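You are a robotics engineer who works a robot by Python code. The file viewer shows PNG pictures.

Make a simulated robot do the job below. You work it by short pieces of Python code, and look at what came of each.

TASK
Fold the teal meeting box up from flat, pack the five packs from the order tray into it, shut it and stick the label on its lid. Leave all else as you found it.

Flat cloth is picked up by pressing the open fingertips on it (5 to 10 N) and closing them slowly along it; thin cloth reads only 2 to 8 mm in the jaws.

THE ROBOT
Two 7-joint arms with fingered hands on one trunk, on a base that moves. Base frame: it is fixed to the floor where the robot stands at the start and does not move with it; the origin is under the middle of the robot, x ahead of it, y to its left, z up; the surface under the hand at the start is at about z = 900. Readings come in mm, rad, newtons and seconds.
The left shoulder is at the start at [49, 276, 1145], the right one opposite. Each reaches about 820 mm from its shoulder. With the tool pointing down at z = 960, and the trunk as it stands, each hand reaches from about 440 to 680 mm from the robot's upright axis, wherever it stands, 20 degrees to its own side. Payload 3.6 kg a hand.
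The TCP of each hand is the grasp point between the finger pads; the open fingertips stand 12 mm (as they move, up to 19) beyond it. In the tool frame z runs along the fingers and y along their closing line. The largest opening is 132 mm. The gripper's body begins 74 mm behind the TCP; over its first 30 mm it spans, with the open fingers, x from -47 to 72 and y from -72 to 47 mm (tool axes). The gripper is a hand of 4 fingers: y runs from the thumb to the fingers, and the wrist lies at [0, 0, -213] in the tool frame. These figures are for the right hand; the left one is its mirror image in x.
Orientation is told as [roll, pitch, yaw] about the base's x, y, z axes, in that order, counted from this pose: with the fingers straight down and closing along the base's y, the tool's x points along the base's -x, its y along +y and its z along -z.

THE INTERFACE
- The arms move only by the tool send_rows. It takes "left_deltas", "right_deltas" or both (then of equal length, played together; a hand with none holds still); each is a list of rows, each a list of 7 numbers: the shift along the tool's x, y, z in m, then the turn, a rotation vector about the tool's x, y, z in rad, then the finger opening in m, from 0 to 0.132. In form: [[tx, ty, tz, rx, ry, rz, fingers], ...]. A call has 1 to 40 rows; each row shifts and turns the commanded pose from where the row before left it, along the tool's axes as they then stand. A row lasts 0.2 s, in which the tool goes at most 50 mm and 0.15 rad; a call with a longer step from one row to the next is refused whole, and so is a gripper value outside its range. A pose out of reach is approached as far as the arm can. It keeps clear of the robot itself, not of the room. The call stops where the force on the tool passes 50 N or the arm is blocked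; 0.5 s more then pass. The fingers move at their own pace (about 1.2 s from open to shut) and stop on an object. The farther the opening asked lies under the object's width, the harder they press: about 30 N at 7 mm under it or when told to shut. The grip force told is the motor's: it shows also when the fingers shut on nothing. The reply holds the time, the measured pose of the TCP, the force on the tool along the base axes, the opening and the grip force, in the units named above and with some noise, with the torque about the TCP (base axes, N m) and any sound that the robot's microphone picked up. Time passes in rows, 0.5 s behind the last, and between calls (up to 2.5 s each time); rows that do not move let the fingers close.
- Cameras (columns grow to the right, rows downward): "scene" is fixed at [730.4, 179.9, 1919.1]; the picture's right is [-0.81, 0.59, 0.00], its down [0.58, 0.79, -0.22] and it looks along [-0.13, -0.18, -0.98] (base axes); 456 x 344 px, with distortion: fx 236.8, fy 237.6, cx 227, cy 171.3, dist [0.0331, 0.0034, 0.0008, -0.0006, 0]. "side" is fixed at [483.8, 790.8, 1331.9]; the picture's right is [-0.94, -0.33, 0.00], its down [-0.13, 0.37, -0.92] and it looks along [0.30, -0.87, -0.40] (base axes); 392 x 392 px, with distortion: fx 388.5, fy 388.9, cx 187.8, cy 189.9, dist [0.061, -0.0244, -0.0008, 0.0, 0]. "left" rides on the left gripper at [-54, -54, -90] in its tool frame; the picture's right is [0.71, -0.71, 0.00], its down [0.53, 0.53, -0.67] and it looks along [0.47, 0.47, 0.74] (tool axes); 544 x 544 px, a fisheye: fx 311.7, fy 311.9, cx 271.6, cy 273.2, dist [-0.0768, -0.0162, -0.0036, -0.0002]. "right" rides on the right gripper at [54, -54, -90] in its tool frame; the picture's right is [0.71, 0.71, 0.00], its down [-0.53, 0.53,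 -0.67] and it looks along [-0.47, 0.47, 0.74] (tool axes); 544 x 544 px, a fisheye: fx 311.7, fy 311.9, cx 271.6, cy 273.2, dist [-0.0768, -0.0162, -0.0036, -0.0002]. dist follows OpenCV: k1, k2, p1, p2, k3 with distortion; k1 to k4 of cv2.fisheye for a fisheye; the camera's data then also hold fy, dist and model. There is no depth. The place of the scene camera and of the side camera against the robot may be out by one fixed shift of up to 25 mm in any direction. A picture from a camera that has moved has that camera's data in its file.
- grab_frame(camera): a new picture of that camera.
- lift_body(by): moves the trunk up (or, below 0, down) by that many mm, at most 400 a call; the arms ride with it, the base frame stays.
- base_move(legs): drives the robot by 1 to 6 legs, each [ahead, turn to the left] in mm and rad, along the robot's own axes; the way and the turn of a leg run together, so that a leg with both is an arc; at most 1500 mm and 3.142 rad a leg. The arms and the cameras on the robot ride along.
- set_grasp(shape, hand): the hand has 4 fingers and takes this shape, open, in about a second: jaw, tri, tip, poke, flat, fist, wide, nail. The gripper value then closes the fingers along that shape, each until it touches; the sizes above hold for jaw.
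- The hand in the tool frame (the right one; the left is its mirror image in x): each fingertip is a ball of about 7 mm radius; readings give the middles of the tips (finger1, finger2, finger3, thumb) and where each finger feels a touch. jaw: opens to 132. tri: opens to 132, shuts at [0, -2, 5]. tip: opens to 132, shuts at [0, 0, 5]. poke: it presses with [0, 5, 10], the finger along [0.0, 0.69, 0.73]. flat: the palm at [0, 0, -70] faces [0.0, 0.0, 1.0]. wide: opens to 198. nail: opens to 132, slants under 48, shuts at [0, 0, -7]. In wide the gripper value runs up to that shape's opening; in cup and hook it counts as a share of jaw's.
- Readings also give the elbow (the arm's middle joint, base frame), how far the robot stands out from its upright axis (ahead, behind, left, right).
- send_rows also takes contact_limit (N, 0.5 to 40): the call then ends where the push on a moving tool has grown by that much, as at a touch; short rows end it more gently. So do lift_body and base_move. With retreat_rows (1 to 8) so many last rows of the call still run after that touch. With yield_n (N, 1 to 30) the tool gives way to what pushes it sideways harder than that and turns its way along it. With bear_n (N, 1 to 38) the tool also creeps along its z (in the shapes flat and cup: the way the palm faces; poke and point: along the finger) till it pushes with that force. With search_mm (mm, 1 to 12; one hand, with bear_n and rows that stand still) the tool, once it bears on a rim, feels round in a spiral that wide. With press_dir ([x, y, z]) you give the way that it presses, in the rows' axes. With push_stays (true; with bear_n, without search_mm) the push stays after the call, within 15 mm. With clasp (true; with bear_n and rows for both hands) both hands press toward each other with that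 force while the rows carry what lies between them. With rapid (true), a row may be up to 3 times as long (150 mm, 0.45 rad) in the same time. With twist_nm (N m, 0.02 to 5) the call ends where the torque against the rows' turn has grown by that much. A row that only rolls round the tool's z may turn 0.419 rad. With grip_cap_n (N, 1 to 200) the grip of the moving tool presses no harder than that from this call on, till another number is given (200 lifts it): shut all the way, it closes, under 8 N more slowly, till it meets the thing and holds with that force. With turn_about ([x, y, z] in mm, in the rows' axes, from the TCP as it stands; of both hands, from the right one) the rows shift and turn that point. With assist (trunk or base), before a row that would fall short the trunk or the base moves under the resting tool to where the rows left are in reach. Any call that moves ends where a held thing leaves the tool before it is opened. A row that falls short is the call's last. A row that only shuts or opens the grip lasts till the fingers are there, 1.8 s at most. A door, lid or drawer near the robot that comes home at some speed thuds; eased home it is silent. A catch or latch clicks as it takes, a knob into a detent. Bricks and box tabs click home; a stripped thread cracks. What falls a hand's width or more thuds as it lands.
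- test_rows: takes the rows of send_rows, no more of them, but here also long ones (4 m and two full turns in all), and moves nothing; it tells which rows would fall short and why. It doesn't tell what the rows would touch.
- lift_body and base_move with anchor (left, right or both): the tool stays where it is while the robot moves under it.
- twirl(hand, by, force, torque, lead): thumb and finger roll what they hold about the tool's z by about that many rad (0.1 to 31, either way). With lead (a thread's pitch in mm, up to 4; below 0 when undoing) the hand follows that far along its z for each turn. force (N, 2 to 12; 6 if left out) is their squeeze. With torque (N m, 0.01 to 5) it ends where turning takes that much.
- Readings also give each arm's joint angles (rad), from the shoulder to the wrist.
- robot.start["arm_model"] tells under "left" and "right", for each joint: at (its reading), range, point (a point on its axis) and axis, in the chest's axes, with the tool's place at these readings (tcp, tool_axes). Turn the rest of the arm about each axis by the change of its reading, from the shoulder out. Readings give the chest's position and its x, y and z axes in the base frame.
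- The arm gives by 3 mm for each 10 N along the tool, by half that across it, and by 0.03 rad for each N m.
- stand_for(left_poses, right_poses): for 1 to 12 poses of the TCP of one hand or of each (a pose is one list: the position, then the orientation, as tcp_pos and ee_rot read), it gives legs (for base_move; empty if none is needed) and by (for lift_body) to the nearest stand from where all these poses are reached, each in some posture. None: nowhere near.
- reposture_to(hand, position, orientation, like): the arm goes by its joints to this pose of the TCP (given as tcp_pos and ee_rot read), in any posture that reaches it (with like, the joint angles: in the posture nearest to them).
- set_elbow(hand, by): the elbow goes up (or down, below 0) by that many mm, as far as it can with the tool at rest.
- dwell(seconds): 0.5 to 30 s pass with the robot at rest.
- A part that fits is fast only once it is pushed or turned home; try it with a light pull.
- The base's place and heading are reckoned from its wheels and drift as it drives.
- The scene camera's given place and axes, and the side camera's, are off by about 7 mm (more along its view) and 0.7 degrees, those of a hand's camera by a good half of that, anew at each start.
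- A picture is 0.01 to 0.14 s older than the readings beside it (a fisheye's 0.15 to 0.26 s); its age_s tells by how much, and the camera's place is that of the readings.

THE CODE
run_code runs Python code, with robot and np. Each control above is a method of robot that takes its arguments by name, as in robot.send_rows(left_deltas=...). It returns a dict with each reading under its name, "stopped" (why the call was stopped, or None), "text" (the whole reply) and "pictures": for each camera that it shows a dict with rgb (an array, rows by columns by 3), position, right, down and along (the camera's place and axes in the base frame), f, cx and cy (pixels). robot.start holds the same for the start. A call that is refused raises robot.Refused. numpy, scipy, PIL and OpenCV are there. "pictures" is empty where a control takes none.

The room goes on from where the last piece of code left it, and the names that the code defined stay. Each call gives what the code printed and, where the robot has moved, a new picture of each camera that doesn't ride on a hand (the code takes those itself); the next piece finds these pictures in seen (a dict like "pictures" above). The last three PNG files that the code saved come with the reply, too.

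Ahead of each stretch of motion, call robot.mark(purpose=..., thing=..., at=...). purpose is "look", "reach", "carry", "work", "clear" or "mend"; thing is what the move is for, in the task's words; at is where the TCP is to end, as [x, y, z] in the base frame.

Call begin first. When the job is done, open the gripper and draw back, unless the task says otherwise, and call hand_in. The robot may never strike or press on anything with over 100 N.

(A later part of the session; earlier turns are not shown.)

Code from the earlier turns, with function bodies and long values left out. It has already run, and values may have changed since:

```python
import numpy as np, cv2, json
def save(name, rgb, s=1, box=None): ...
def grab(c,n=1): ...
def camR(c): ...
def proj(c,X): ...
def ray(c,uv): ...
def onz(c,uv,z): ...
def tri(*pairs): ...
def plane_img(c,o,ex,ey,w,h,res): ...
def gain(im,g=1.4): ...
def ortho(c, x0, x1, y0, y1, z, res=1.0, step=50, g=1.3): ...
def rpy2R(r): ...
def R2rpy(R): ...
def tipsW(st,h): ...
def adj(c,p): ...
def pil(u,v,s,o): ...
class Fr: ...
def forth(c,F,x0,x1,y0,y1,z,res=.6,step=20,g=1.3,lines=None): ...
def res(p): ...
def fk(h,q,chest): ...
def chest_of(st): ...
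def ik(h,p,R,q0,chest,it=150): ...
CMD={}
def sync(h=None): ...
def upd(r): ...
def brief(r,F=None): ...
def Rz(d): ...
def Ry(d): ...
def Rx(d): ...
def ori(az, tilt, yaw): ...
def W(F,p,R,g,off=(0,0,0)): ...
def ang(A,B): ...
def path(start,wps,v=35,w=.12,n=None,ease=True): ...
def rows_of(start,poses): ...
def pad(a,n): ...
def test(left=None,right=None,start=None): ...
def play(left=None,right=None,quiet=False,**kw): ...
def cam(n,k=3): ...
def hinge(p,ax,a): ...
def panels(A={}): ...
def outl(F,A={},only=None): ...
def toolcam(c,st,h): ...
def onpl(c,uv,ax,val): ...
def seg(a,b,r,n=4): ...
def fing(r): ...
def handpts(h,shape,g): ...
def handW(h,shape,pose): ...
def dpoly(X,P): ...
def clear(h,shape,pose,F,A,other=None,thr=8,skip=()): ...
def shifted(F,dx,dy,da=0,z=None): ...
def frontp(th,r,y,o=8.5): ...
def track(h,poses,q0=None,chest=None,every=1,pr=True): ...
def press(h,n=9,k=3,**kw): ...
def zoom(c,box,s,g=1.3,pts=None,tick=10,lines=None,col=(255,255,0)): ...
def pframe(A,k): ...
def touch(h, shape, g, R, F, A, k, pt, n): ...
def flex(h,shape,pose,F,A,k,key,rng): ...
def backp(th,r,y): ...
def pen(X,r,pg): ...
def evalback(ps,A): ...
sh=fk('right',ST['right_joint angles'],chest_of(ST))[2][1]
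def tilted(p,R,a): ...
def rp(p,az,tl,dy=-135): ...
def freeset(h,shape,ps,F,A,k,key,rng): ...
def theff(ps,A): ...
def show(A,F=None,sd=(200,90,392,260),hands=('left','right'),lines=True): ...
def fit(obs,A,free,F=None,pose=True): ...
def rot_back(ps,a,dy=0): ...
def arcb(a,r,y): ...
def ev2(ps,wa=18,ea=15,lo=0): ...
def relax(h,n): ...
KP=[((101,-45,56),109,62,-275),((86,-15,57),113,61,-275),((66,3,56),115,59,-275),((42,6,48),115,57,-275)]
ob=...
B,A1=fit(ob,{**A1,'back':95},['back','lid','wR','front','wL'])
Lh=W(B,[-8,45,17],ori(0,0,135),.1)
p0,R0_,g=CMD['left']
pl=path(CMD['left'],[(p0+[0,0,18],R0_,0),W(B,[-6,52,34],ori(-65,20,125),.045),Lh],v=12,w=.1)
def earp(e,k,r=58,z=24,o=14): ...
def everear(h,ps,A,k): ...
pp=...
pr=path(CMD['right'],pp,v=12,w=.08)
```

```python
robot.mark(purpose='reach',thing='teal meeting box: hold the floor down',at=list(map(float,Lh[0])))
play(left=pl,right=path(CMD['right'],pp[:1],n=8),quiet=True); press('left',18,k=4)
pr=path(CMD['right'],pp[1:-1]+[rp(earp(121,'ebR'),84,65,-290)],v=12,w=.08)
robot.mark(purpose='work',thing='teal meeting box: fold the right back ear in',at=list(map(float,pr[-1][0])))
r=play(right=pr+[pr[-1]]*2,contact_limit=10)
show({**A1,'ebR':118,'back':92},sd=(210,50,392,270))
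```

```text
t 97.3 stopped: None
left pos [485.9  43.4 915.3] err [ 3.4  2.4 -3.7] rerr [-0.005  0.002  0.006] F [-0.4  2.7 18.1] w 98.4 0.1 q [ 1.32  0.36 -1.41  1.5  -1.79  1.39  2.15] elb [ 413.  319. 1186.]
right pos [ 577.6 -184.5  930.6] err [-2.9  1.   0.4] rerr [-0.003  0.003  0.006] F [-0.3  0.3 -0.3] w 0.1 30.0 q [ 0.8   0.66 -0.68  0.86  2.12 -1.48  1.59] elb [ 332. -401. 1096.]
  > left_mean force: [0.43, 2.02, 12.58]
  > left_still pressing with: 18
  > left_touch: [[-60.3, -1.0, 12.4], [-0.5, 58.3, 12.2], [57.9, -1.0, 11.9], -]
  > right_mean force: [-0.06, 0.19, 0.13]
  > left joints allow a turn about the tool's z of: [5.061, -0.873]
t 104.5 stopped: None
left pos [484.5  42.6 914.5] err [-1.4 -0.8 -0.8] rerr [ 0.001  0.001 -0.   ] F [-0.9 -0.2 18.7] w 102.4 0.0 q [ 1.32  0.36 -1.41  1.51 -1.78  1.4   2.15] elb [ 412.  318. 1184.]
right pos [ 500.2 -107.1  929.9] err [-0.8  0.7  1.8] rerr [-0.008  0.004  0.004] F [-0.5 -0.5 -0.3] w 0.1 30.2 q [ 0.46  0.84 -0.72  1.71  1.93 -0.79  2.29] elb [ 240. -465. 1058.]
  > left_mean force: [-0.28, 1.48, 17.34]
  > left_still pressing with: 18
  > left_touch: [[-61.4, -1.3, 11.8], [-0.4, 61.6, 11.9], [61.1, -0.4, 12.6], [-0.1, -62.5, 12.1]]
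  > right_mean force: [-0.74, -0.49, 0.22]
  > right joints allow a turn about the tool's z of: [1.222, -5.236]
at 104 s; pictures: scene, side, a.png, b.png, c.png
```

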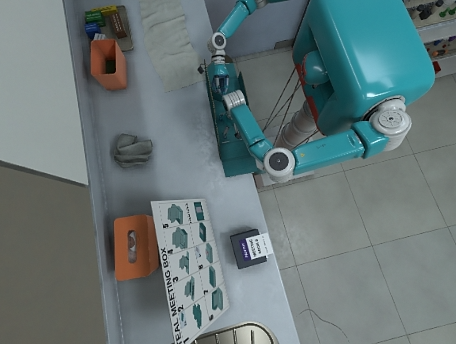

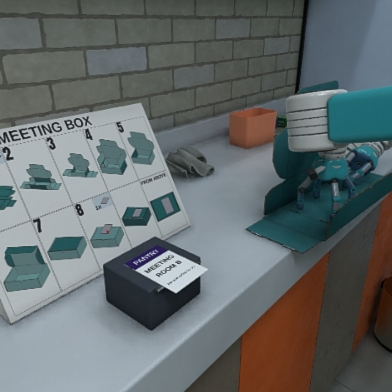

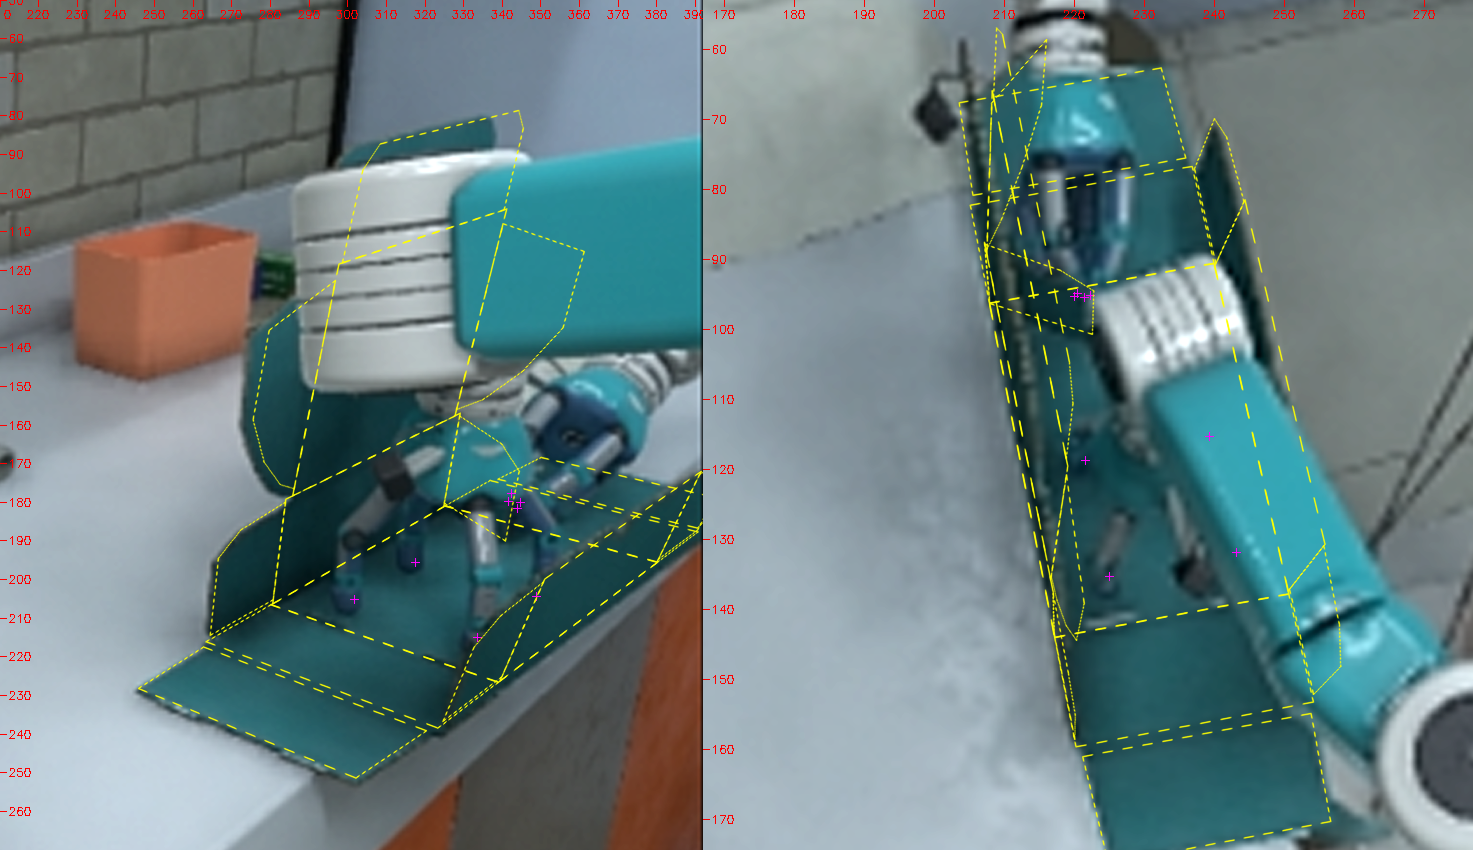

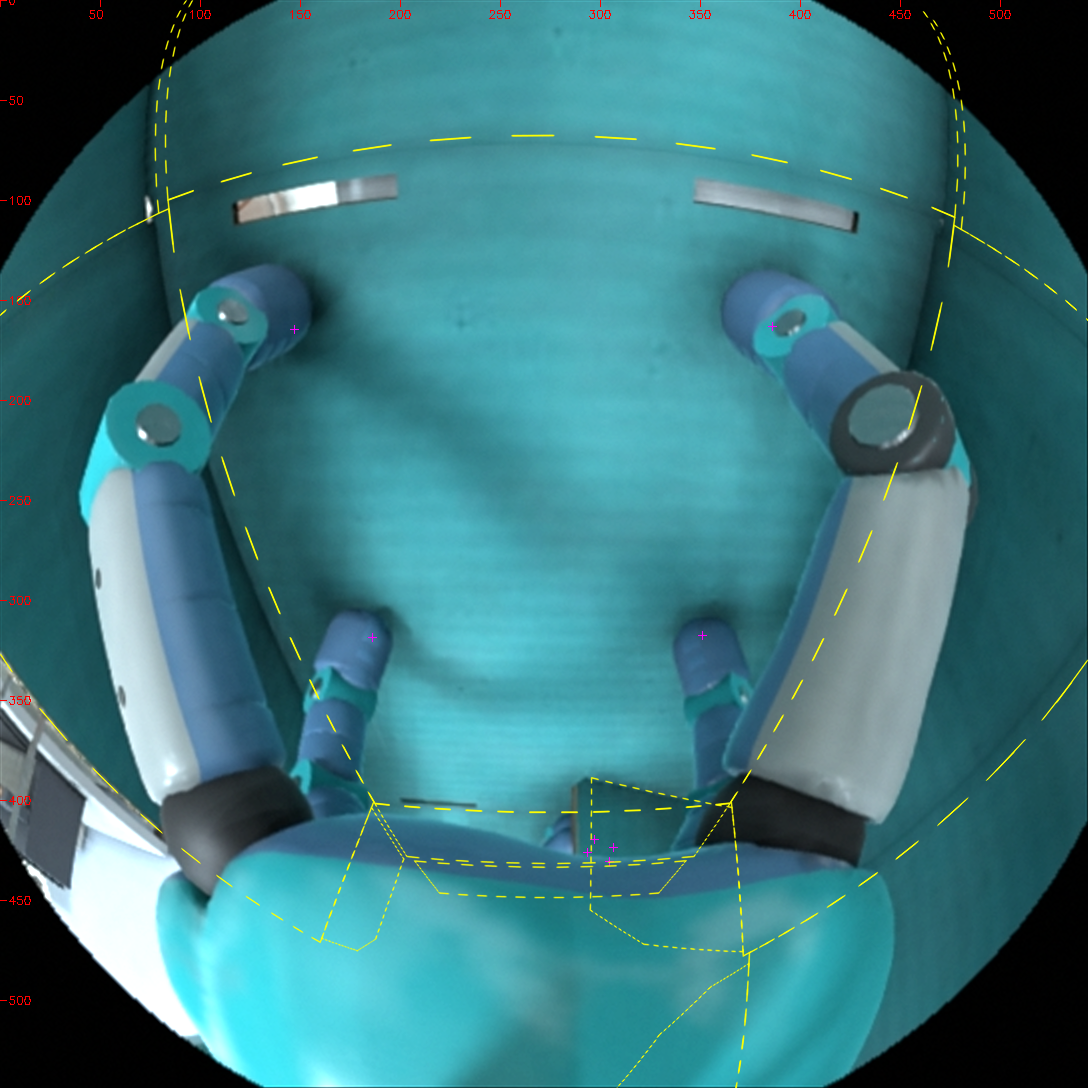

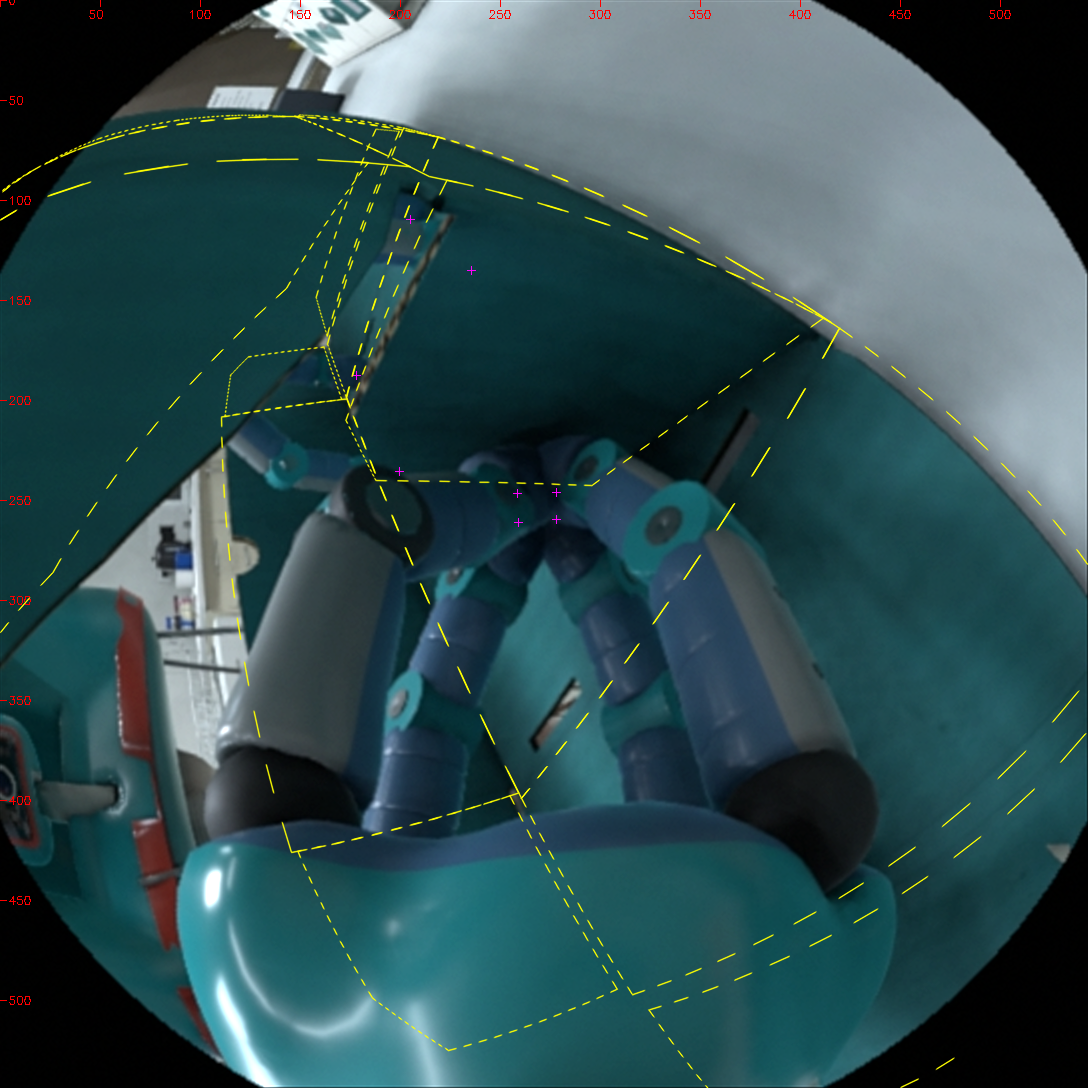

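```python
A1.update(ebR=80,back=92,lid=0,wR=39)
wa=[rp(earp(95,'ebR'),84,65,-290),rp((12,-160,38),78,64,-280),rp((-12,-180,95),50,56,-245),rp((8,-143,134),20,50,-215)]
wb=[rp((50,-144,134),18,52,-215),rp((116,-150,126),18,56,-215)]
pa=path(CMD['right'],wa,v=22,w=.13); pb=path(pa[-1],wb,v=12)
for ps in pa+pb[:3]: print(B.l(ps[0]).round(),clear('right','jaw',ps,B,A1,('left','jaw',CMD['left'])))
print(clear('right','jaw',pb[-1],B,{**A1,'back':66,'wR':0}))
wc=[rp((40,-160,120),24,55,-210),rp((-70,-215,90),45,58,-190),rp((-108,-182,46),52,60,-180)]
pc=path(pb[-1],wc,v=25,w=.13)
we=[rp(earp(e,'efR',z=44),az,60,-180) for e,az in((0,55),(30,62),(60,74),(90,86),(119,96))]
pe=path(pc[-1],we,v=12,w=.08)
A2={**A1,'back':75,'wR':15,'front':82}
for ps in pc: print(B.l(ps[0]).round(),clear('right','jaw',ps,B,A2))
for ps in pe: print(B.l(ps[0]).round(),everear('right',ps,{**A2,'front':86},'efR'))
track('right',pa+pb+pc+pe,every=5)
t=test(right=pa+pb+pc+pe)
```

```text
[  17. -113.   26.] {'ebR': (-9, 'f3'), 'outR': (7, 'f1')}
[  15. -134.   26.] {'ebR': (-8, 'tip2'), 'outR': (7, 'f1')}
[  14. -153.   32.] {}
[   9. -166.   44.] {}
[   1. -173.   56.] {}
[  -5. -177.   68.] {}
[ -11. -181.   80.] {}
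[ -14. -183.   92.] {}
[ -14. -182.  104.] {}
[ -11. -175.  115.] {}
[  -6. -163.  125.] {}
[   1. -150.  134.] {}
[   4. -144.  137.] {}
[  10. -144.  137.] {}
[  21. -144.  137.] {'wR': (1, 'tip0')}
[  32. -145.  137.] {'wR': (-8, 'tip0')}
{'wR': (5, 'tip0')}
[ 100. -151.  128.] {'wR': (-7, 'f1')}
[  76. -152.  127.] {'wR': (4, 'tip0')}
[  53. -156.  125.] {}
[  31. -164.  122.] {}
[   9. -175.  119.] {}
[ -12. -186.  115.] {}
[ -32. -197.  110.] {}
[ -51. -207.  104.] {}
[ -68. -215.   97.] {}
[ -82. -217.   84.] {}
[ -96. -205.   69.] {}
[-107. -191.   54.] {}
[-111. -185.   48.] {}
[-105. -183.   48.] (-9, 'tip1', 12, [-97.0, -184.0, 45.0], {})
[ -95. -179.   47.] (0, 'tip1', 12, [-87.0, -179.0, 44.0], {})
[ -84. -177.   46.] (11, 'tip1', 12, [-75.0, -177.0, 44.0], {})
[ -72. -178.   46.] (20, 'tip1', 12, [-64.0, -178.0, 44.0], {})
[ -61. -177.   46.] (30, 'tip1', 12, [-53.0, -177.0, 44.0], {})
[ -51. -172.   46.] (41, 'tip0', 12, [-48.0, -165.0, 50.0], {})
[ -41. -167.   46.] (51, 'tip0', 12, [-38.0, -159.0, 50.0], {})
[ -32. -161.   46.] (60, 'tip0', 12, [-30.0, -153.0, 50.0], {})
[ -25. -152.   46.] (70, 'tip0', 12, [-23.0, -145.0, 50.0], {})
[ -20. -142.   46.] (80, 'tip0', 12, [-19.0, -134.0, 50.0], {})
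[ -17. -131.   46.] (90, 'tip0', 12, [-16.0, -123.0, 50.0], {})
[ -15. -120.   46.] (100, 'tip0', 12, [-16.0, -112.0, 50.0], {})
[ -16. -108.   46.] (111, 'tip0', 12, [-17.0, -101.0, 50.0], {'ebR': (-1, 'f1')})
[ -17. -104.   46.] (114, 'tip0', 12, [-18.0, -97.0, 50.0], {'ebR': (-1, 'f1')})
0 [ 500. -118.  928.] [ 0.43  0.85 -0.7   1.69  1.95 -0.81  2.25] marg 0.75 j7 err 0 0.00 sw 442 elb [ 230. -466. 1058.]
5 [ 474. -181.  970.] [ 0.24  1.14 -0.59  2.08  1.61 -0.54  2.37] marg 0.43 j4 err 0 0.00 sw 354 elb [ 168. -528. 1110.]
10 [ 474. -167. 1027.] [ 0.24  0.77 -0.4   2.48  0.53 -1.32  2.88] marg 0.03 j4 err 0 0.00 sw 250 elb [ 184. -460. 1026.]
15 [ 513. -150. 1039.] [ 0.32  0.39 -0.37  2.39  0.22 -1.62  2.63] marg 0.13 j4 err 0 0.00 sw 276 elb [ 216. -357.  975.]
20 [ 568. -157. 1035.] [ 0.34  0.26 -0.26  2.21  0.19 -1.48  2.45] marg 0.31 j4 err 0 0.00 sw 323 elb [ 221. -322.  966.]
25 [ 557. -160. 1029.] [ 0.28  0.26 -0.23  2.24  0.23 -1.45  2.35] marg 0.27 j4 err 0 0.00 sw 315 elb [ 203. -322.  959.]
30 [ 446. -199. 1012.] [-0.1   0.59 -0.11  2.49  0.66 -1.19  1.97] marg 0.02 j4 err 6 0.01 sw 247 elb [  84. -426.  981.]
31 [ 427. -209. 1006.] [-0.19  0.68 -0.07  2.49  0.79 -1.07  1.83] marg 0.02 j4 err 9 0.02 sw 247 elb [  56. -451. 1001.]
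32 [ 410. -216.  999.] [-0.27  0.78 -0.05  2.49  0.92 -0.95  1.66] marg 0.02 j4 err 3 0.01 sw 247 elb [  35. -473. 1024.]
35 [ 372. -190.  956.] [-0.37  0.86 -0.21  2.45  0.98 -0.7   1.26] marg 0.07 j4 err 0 0.00 sw 260 elb [   7. -484. 1044.]
40 [ 407. -179.  948.] [-0.15  0.95 -0.34  2.3   1.18 -0.65  1.12] marg 0.22 j4 err 0 0.00 sw 300 elb [  72. -504. 1054.]
45 [ 456. -155.  948.] [ 0.21  0.94 -0.48  1.97  1.7  -0.85  0.62] marg 0.54 j4 err 0 0.00 sw 380 elb [ 170. -495. 1059.]
50 [ 466. -108.  948.] [ 0.44  0.79 -0.59  1.76  1.82 -1.1   0.42] marg 0.75 j4 err 0 0.00 sw 428 elb [ 237. -454. 1049.]
TEST 51 every row is in reach
right fingertips at the last pose, as now bent (base frame): [[390.0, -272.0, 950.0], [395.0, -275.0, 946.0], [389.0, -276.0, 942.0], [384.0, -274.0, 947.0]]
at 104 s; pictures: scene, side
```

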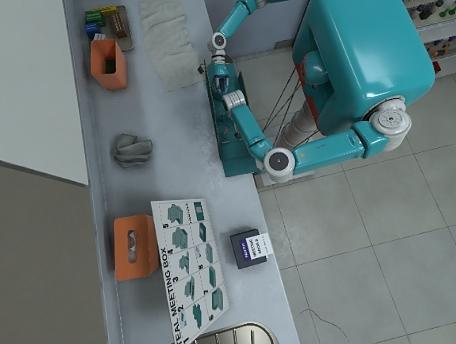

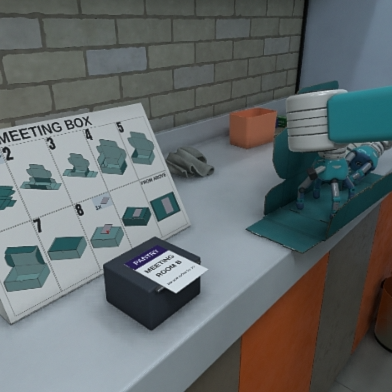

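```python
wa=[rp(earp(95,'ebR'),84,65,-285),rp((12,-163,38),78,65,-268),rp((-8,-182,92),56,62,-228),rp((8,-143,134),26,56,-200)]
wb=[rp((50,-144,134),22,56,-200),rp((116,-150,126),22,58,-200)]
pa=path(CMD['right'],wa,v=22,w=.13); pb=path(pa[-1],wb,v=14)
wc=[rp((40,-162,118),34,62,-196),rp((-62,-220,85),58,66,-187),rp((-108,-184,46),58,63,-180)]
pc=path(pb[-1],wc,v=26,w=.13)
print([clear('right','jaw',ps,B,A1) for ps in pa+pb[:2]]); print(track('right',pa+pb+pc,pr=False))
robot.mark(purpose='work',thing='teal meeting box: lean the lid back',at=list(map(float,pb[-1][0])))
play(right=pa+pb+[pb[-1]])
c1=cam('side',3); c2=cam('right',1)
robot.mark(purpose='reach',thing='teal meeting box: right front ear',at=list(map(float,pc[-1][0])))
play(right=pc)
show({**A1,'back':76,'wR':18},sd=(210,50,392,270))
save('b.png',np.hstack([zoom(c1,(210,50,392,270),4,lines=outl(B,{**A1,'back':68,'wR':5})),zoom(c2,(0,0,544,544),880/544,lines=outl(B,{**A1,'back':68,'wR':5}),tick=50)[:880]]))
```

```text
[{'ebR': (-9, 'f3'), 'outR': (7, 'f1')}, {'ebR': (-8, 'tip2'), 'outR': (6, 'f1')}, {}, {}, {}, {}, {}, {}, {}, {}, {}, {}, {}, {}, {}, {'wR': (-2, 'tip1')}]
(array([-0.331,  0.99 , -0.289,  2.367,  1.244, -0.532,  1.005]), np.float64(0.027416817443712924))
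t 109.7 stopped: None
left pos [484.6  42.4 915. ] err [-1.3 -1.  -0.3] rerr [ 0.007 -0.    -0.004] F [-2.   2.  17.4] w 100.6 0.0 q [ 1.32  0.36 -1.41  1.5  -1.78  1.4   2.15] elb [ 413.  317. 1184.]
right pos [ 592.4 -160.7 1031.5] err [-0.5  0.5  0.9] rerr [-0.007  0.001 -0.005] F [0.7 0.8 0.2] w 0.1 29.7 q [ 0.45  0.64 -0.48  2.13  0.36 -1.2   2.49] elb [ 247. -417. 1027.]
  > left_still pressing with: 18
  > left_touch: [[-60.6, 0.1, 11.9], -, [60.3, -0.2, 11.5], -]
  > right joints allow a turn about the tool's z of: [1.396, -6.283]
t 112.4 stopped: None
left pos [484.5  42.6 914.8] err [-1.4 -0.8 -0.5] rerr [ 0.006 -0.002 -0.004] F [-1.6  1.1 17.2] w 100.1 0.0 q [ 1.33  0.36 -1.41  1.51 -1.78  1.4   2.15] elb [ 411.  319. 1182.]
right pos [ 368.3 -186.1  951.1] err [-0.6  0.5  0.8] rerr [-0.004  0.006  0.003] F [ 0.5 -0.2 -0.8] w 0.1 30.3 q [-0.08  1.35 -0.68  2.4   0.72 -0.17  1.7 ] elb [  95. -557. 1158.]
  > left_still pressing with: 18
  > left_touch: [[-60.0, 0.2, 11.8], -, [60.2, 0.7, 12.0], -]
  > right joints allow a turn about the tool's z of: [2.094, -6.283]
at 112 s; pictures: scene, side, a.png, c.png, b.png
```

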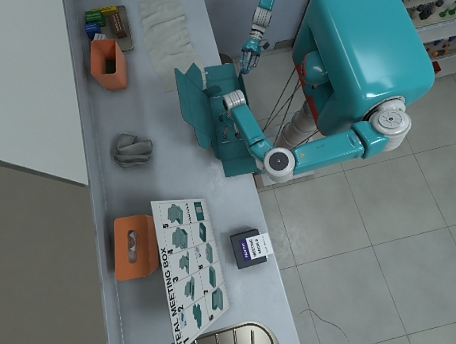

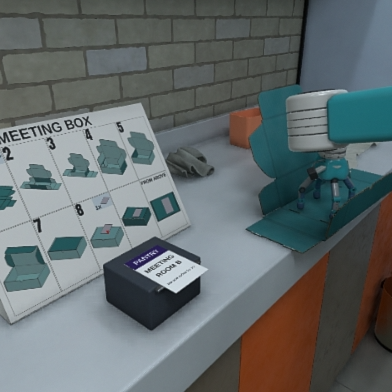

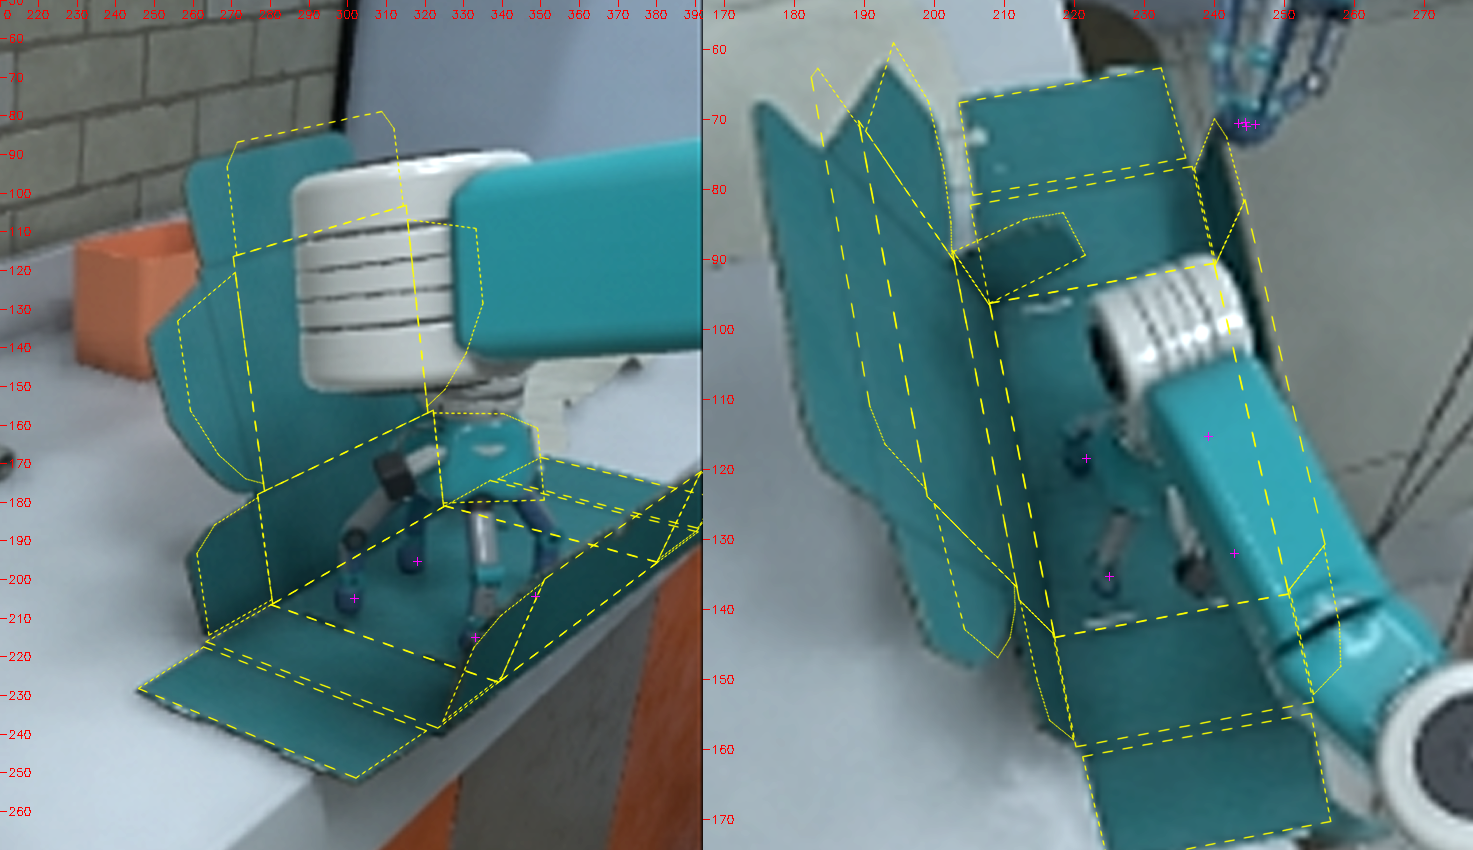

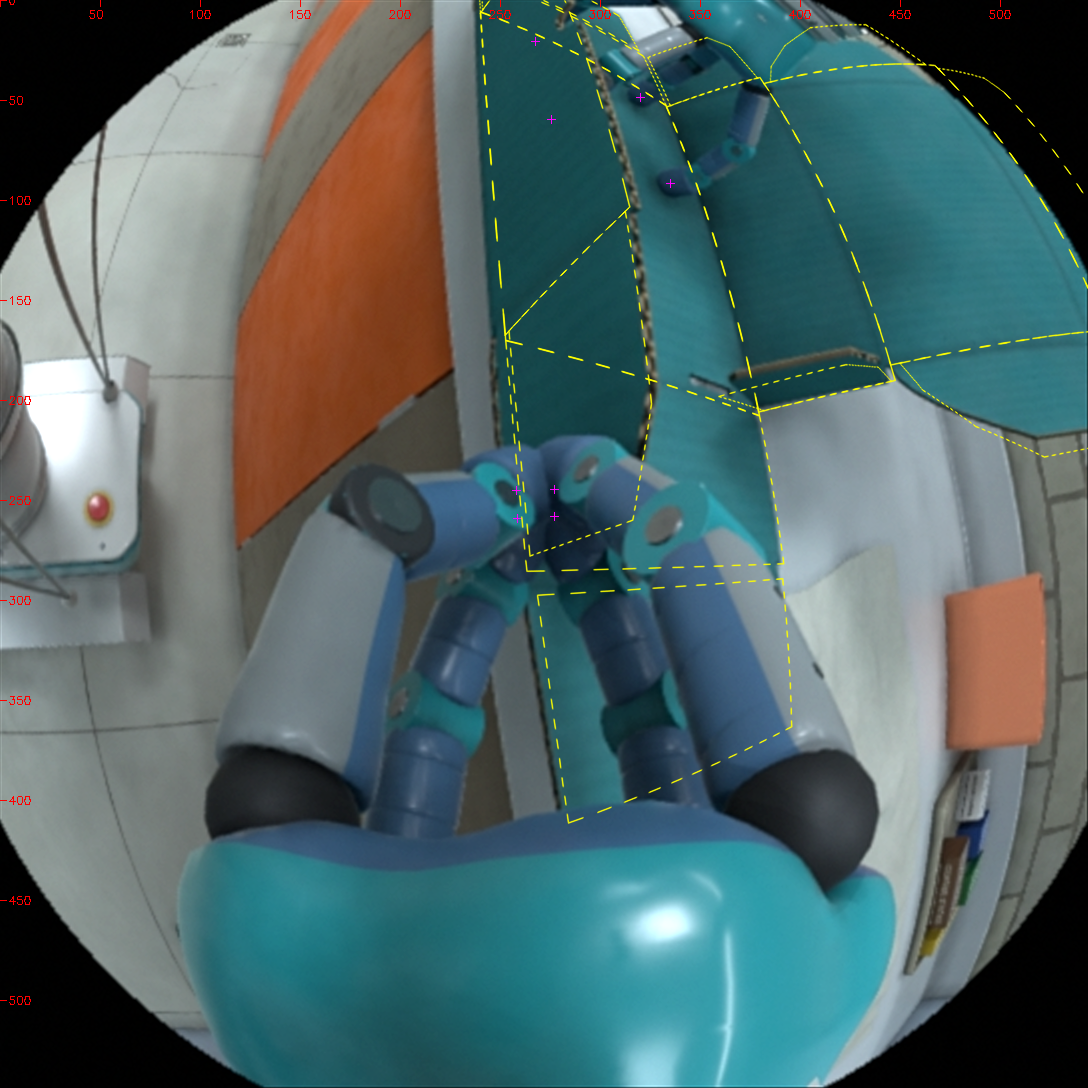

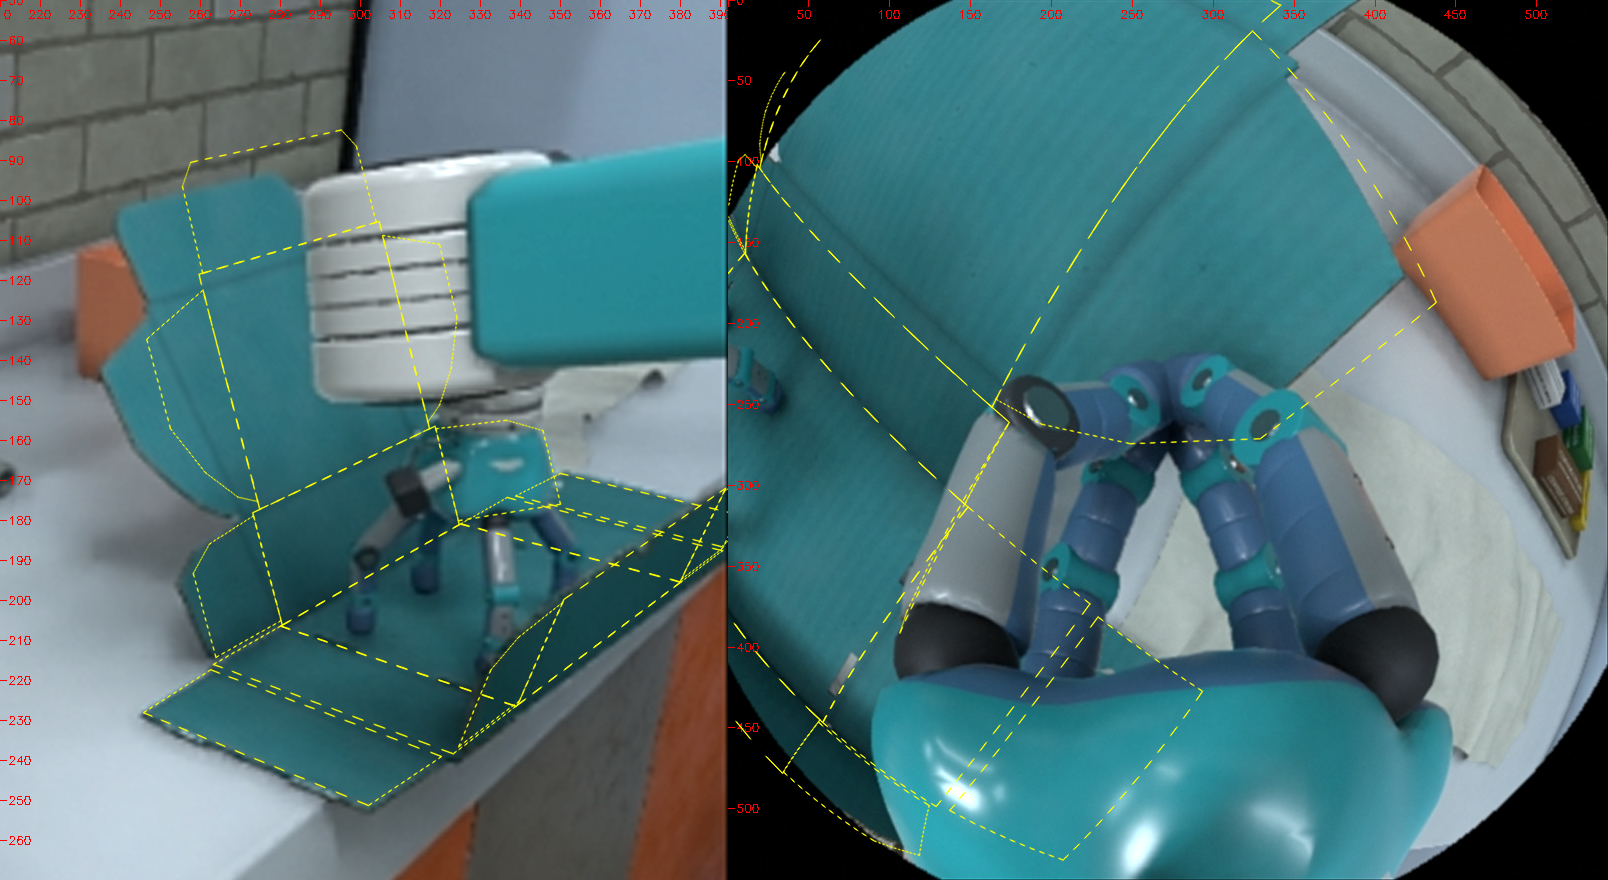

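```python
print(A1)
A1.update(back=71,lid=-3,wR=35,ebR=82,front=80)
show(A1,B)
```

```text
{'front': np.float64(77.5872155769013), 'edge': np.float64(-30.00000000000002), 'back': 92, 'lid': 0, 'wR': 39, 'ebR': 80, 'wL': np.float64(-1.2085219707761945)}
at 112 s; pictures: a.png, b.png, c.png
```

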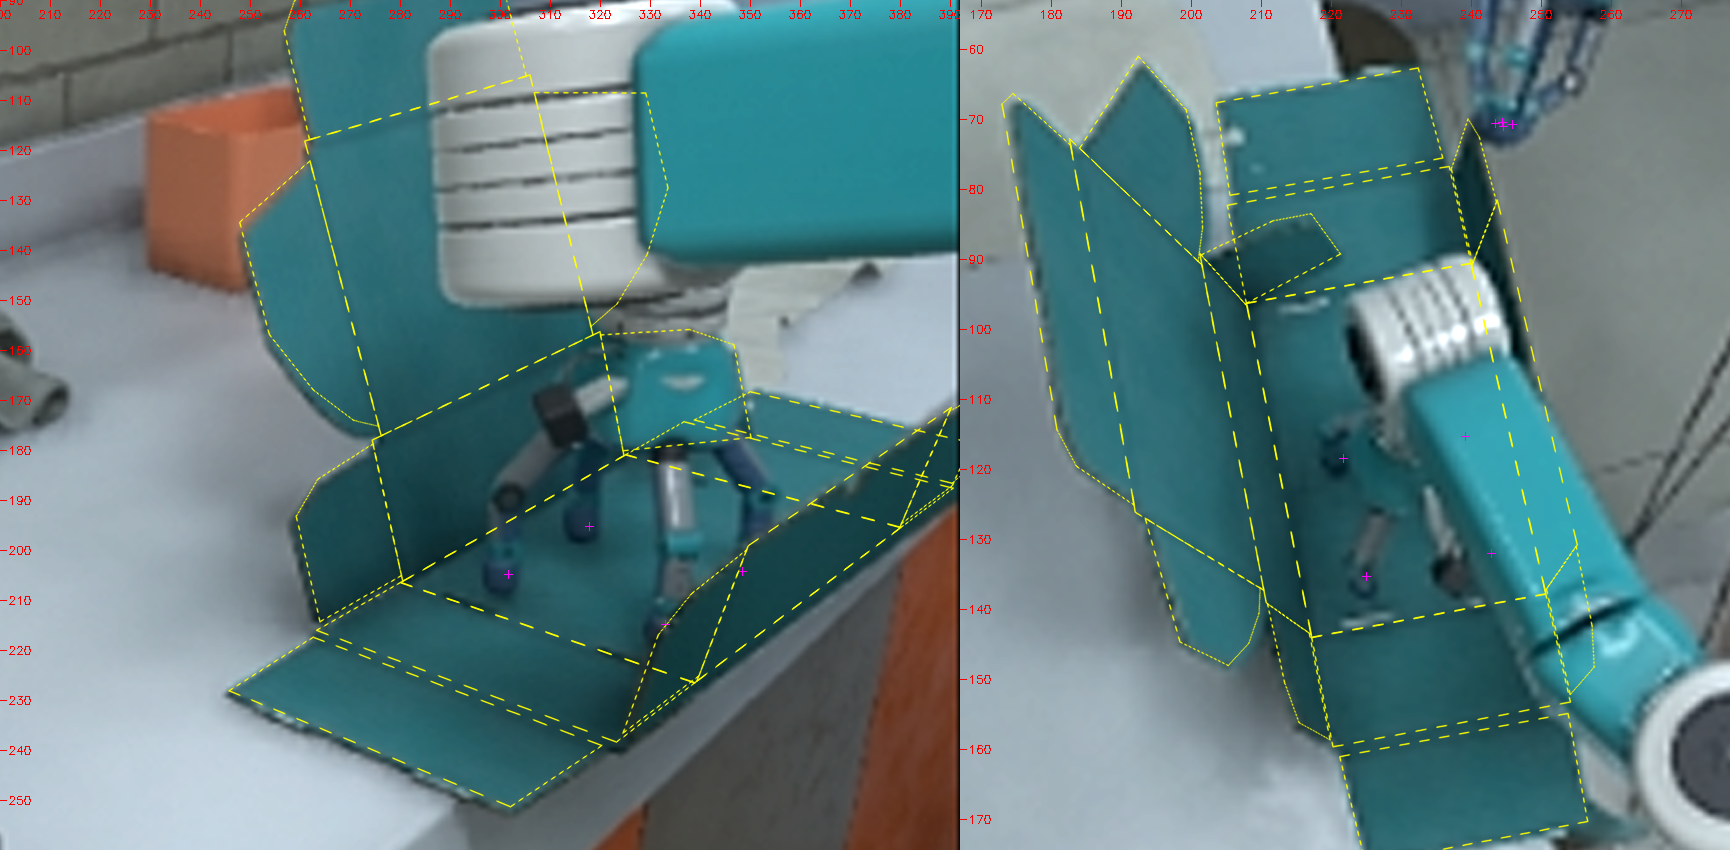

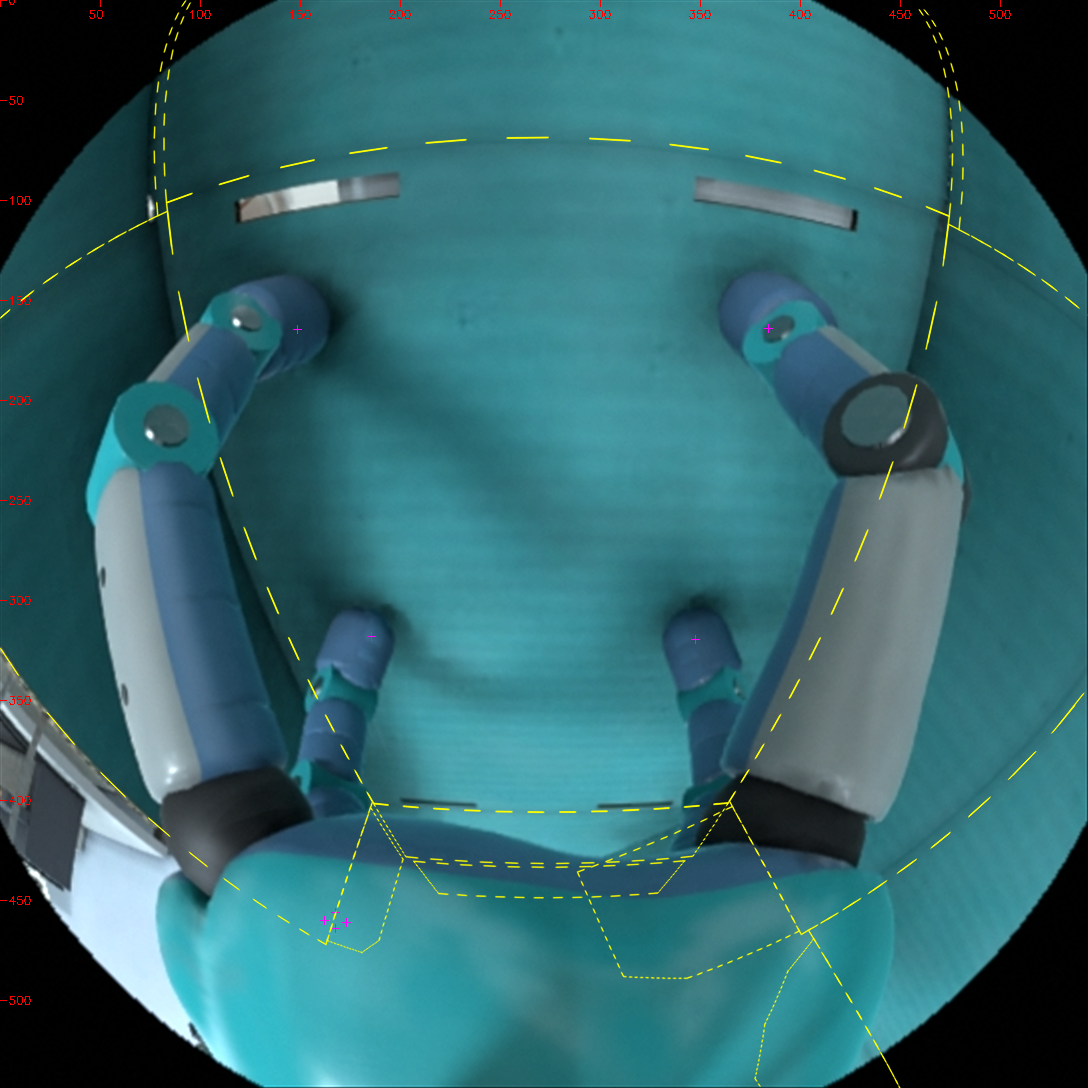

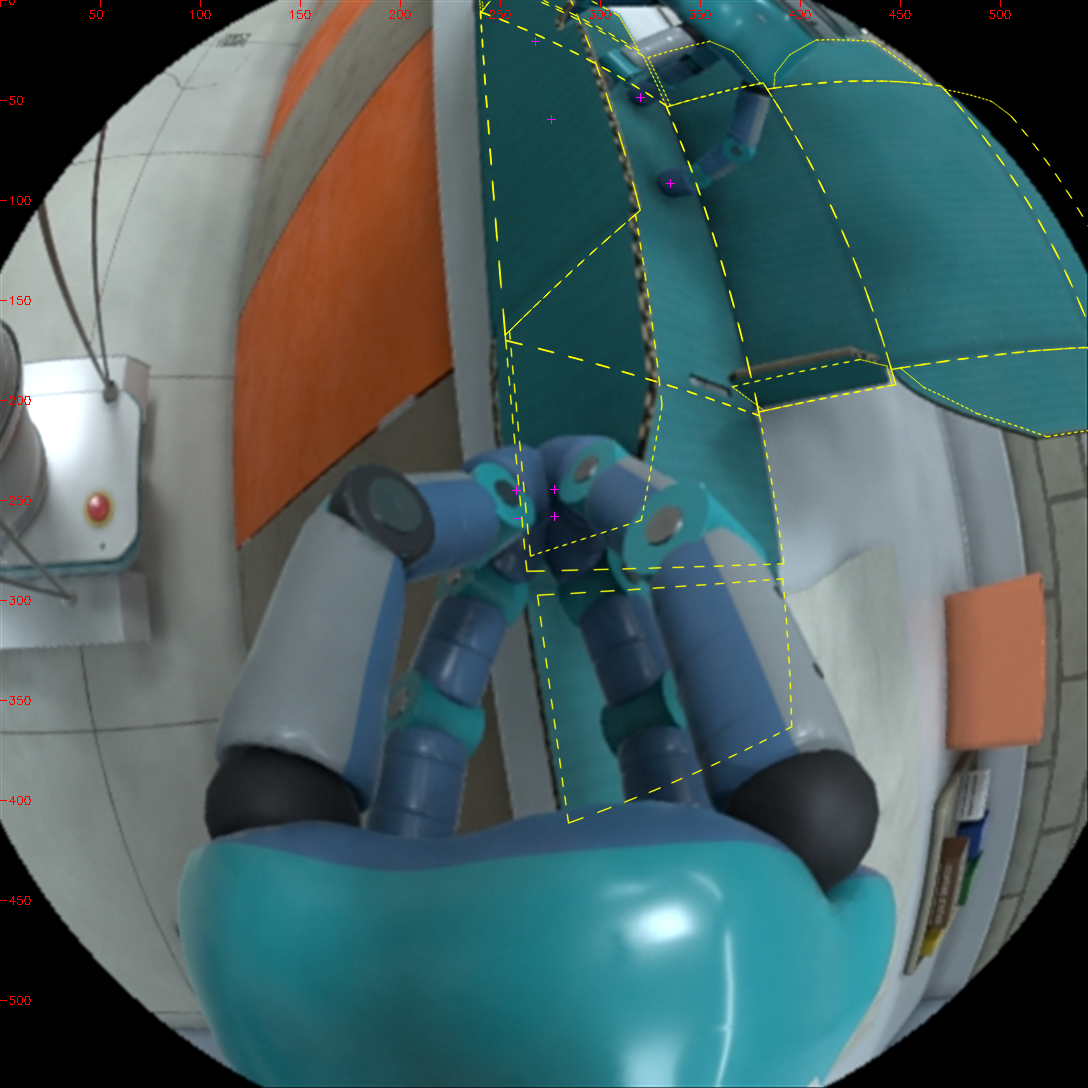

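```python
we=[rp(earp(e,'efR',z=44),az,60,-180) for e,az in((0,55),(30,62),(60,74),(90,86),(120,96))]
P=path(CMD['right'],we,v=12)
robot.mark(purpose='work',thing='right front ear of the meeting box',at=[float(x) for x in we[-1][0]])
r=play(right=P,contact_limit=10)
A1['efR']=120
show(A1,B)
```

```text
t 115.8 stopped: stopped in row 7 (right hand): the force on the tool changed by as much as was asked; the commanded pose now lies on the row's line, as far along as the tool got
left pos [486.6  43.1 914.9] err [ 0.7 -0.3 -0.4] rerr [-0.005  0.001  0.012] F [ 2.2  2.1 17.8] w 98.7 0.1 q [ 1.32  0.37 -1.4   1.51 -1.78  1.4   2.16] elb [ 414.  320. 1184.]
right pos [ 424.  -175.1  949.8] err [-42.  -68.3   1.3] rerr [-0.012  0.004 -0.538] F [-5.  -3.3  1. ] w 0.1 29.8 q [ 0.61  1.42 -1.27  2.24  1.2  -0.07  1.41] elb [ 198. -547. 1200.]
  > left_still pressing with: 18
  > left_touch: [[-57.6, -2.2, 12.3], [0.1, 58.4, 12.8], [58.7, -0.9, 12.2], -]
  > right_touch: [-, [0.4, 22.7, -1.1], -, -]
  > right joints allow a turn about the tool's z of: [1.92, -6.283]
  > stopped in row 7 (right hand): the force on the tool changed by as much as was asked; the commanded pose now lies on the row's line, as far along as the tool got
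at 116 s; pictures: scene, side, a.png, b.png, c.png
```

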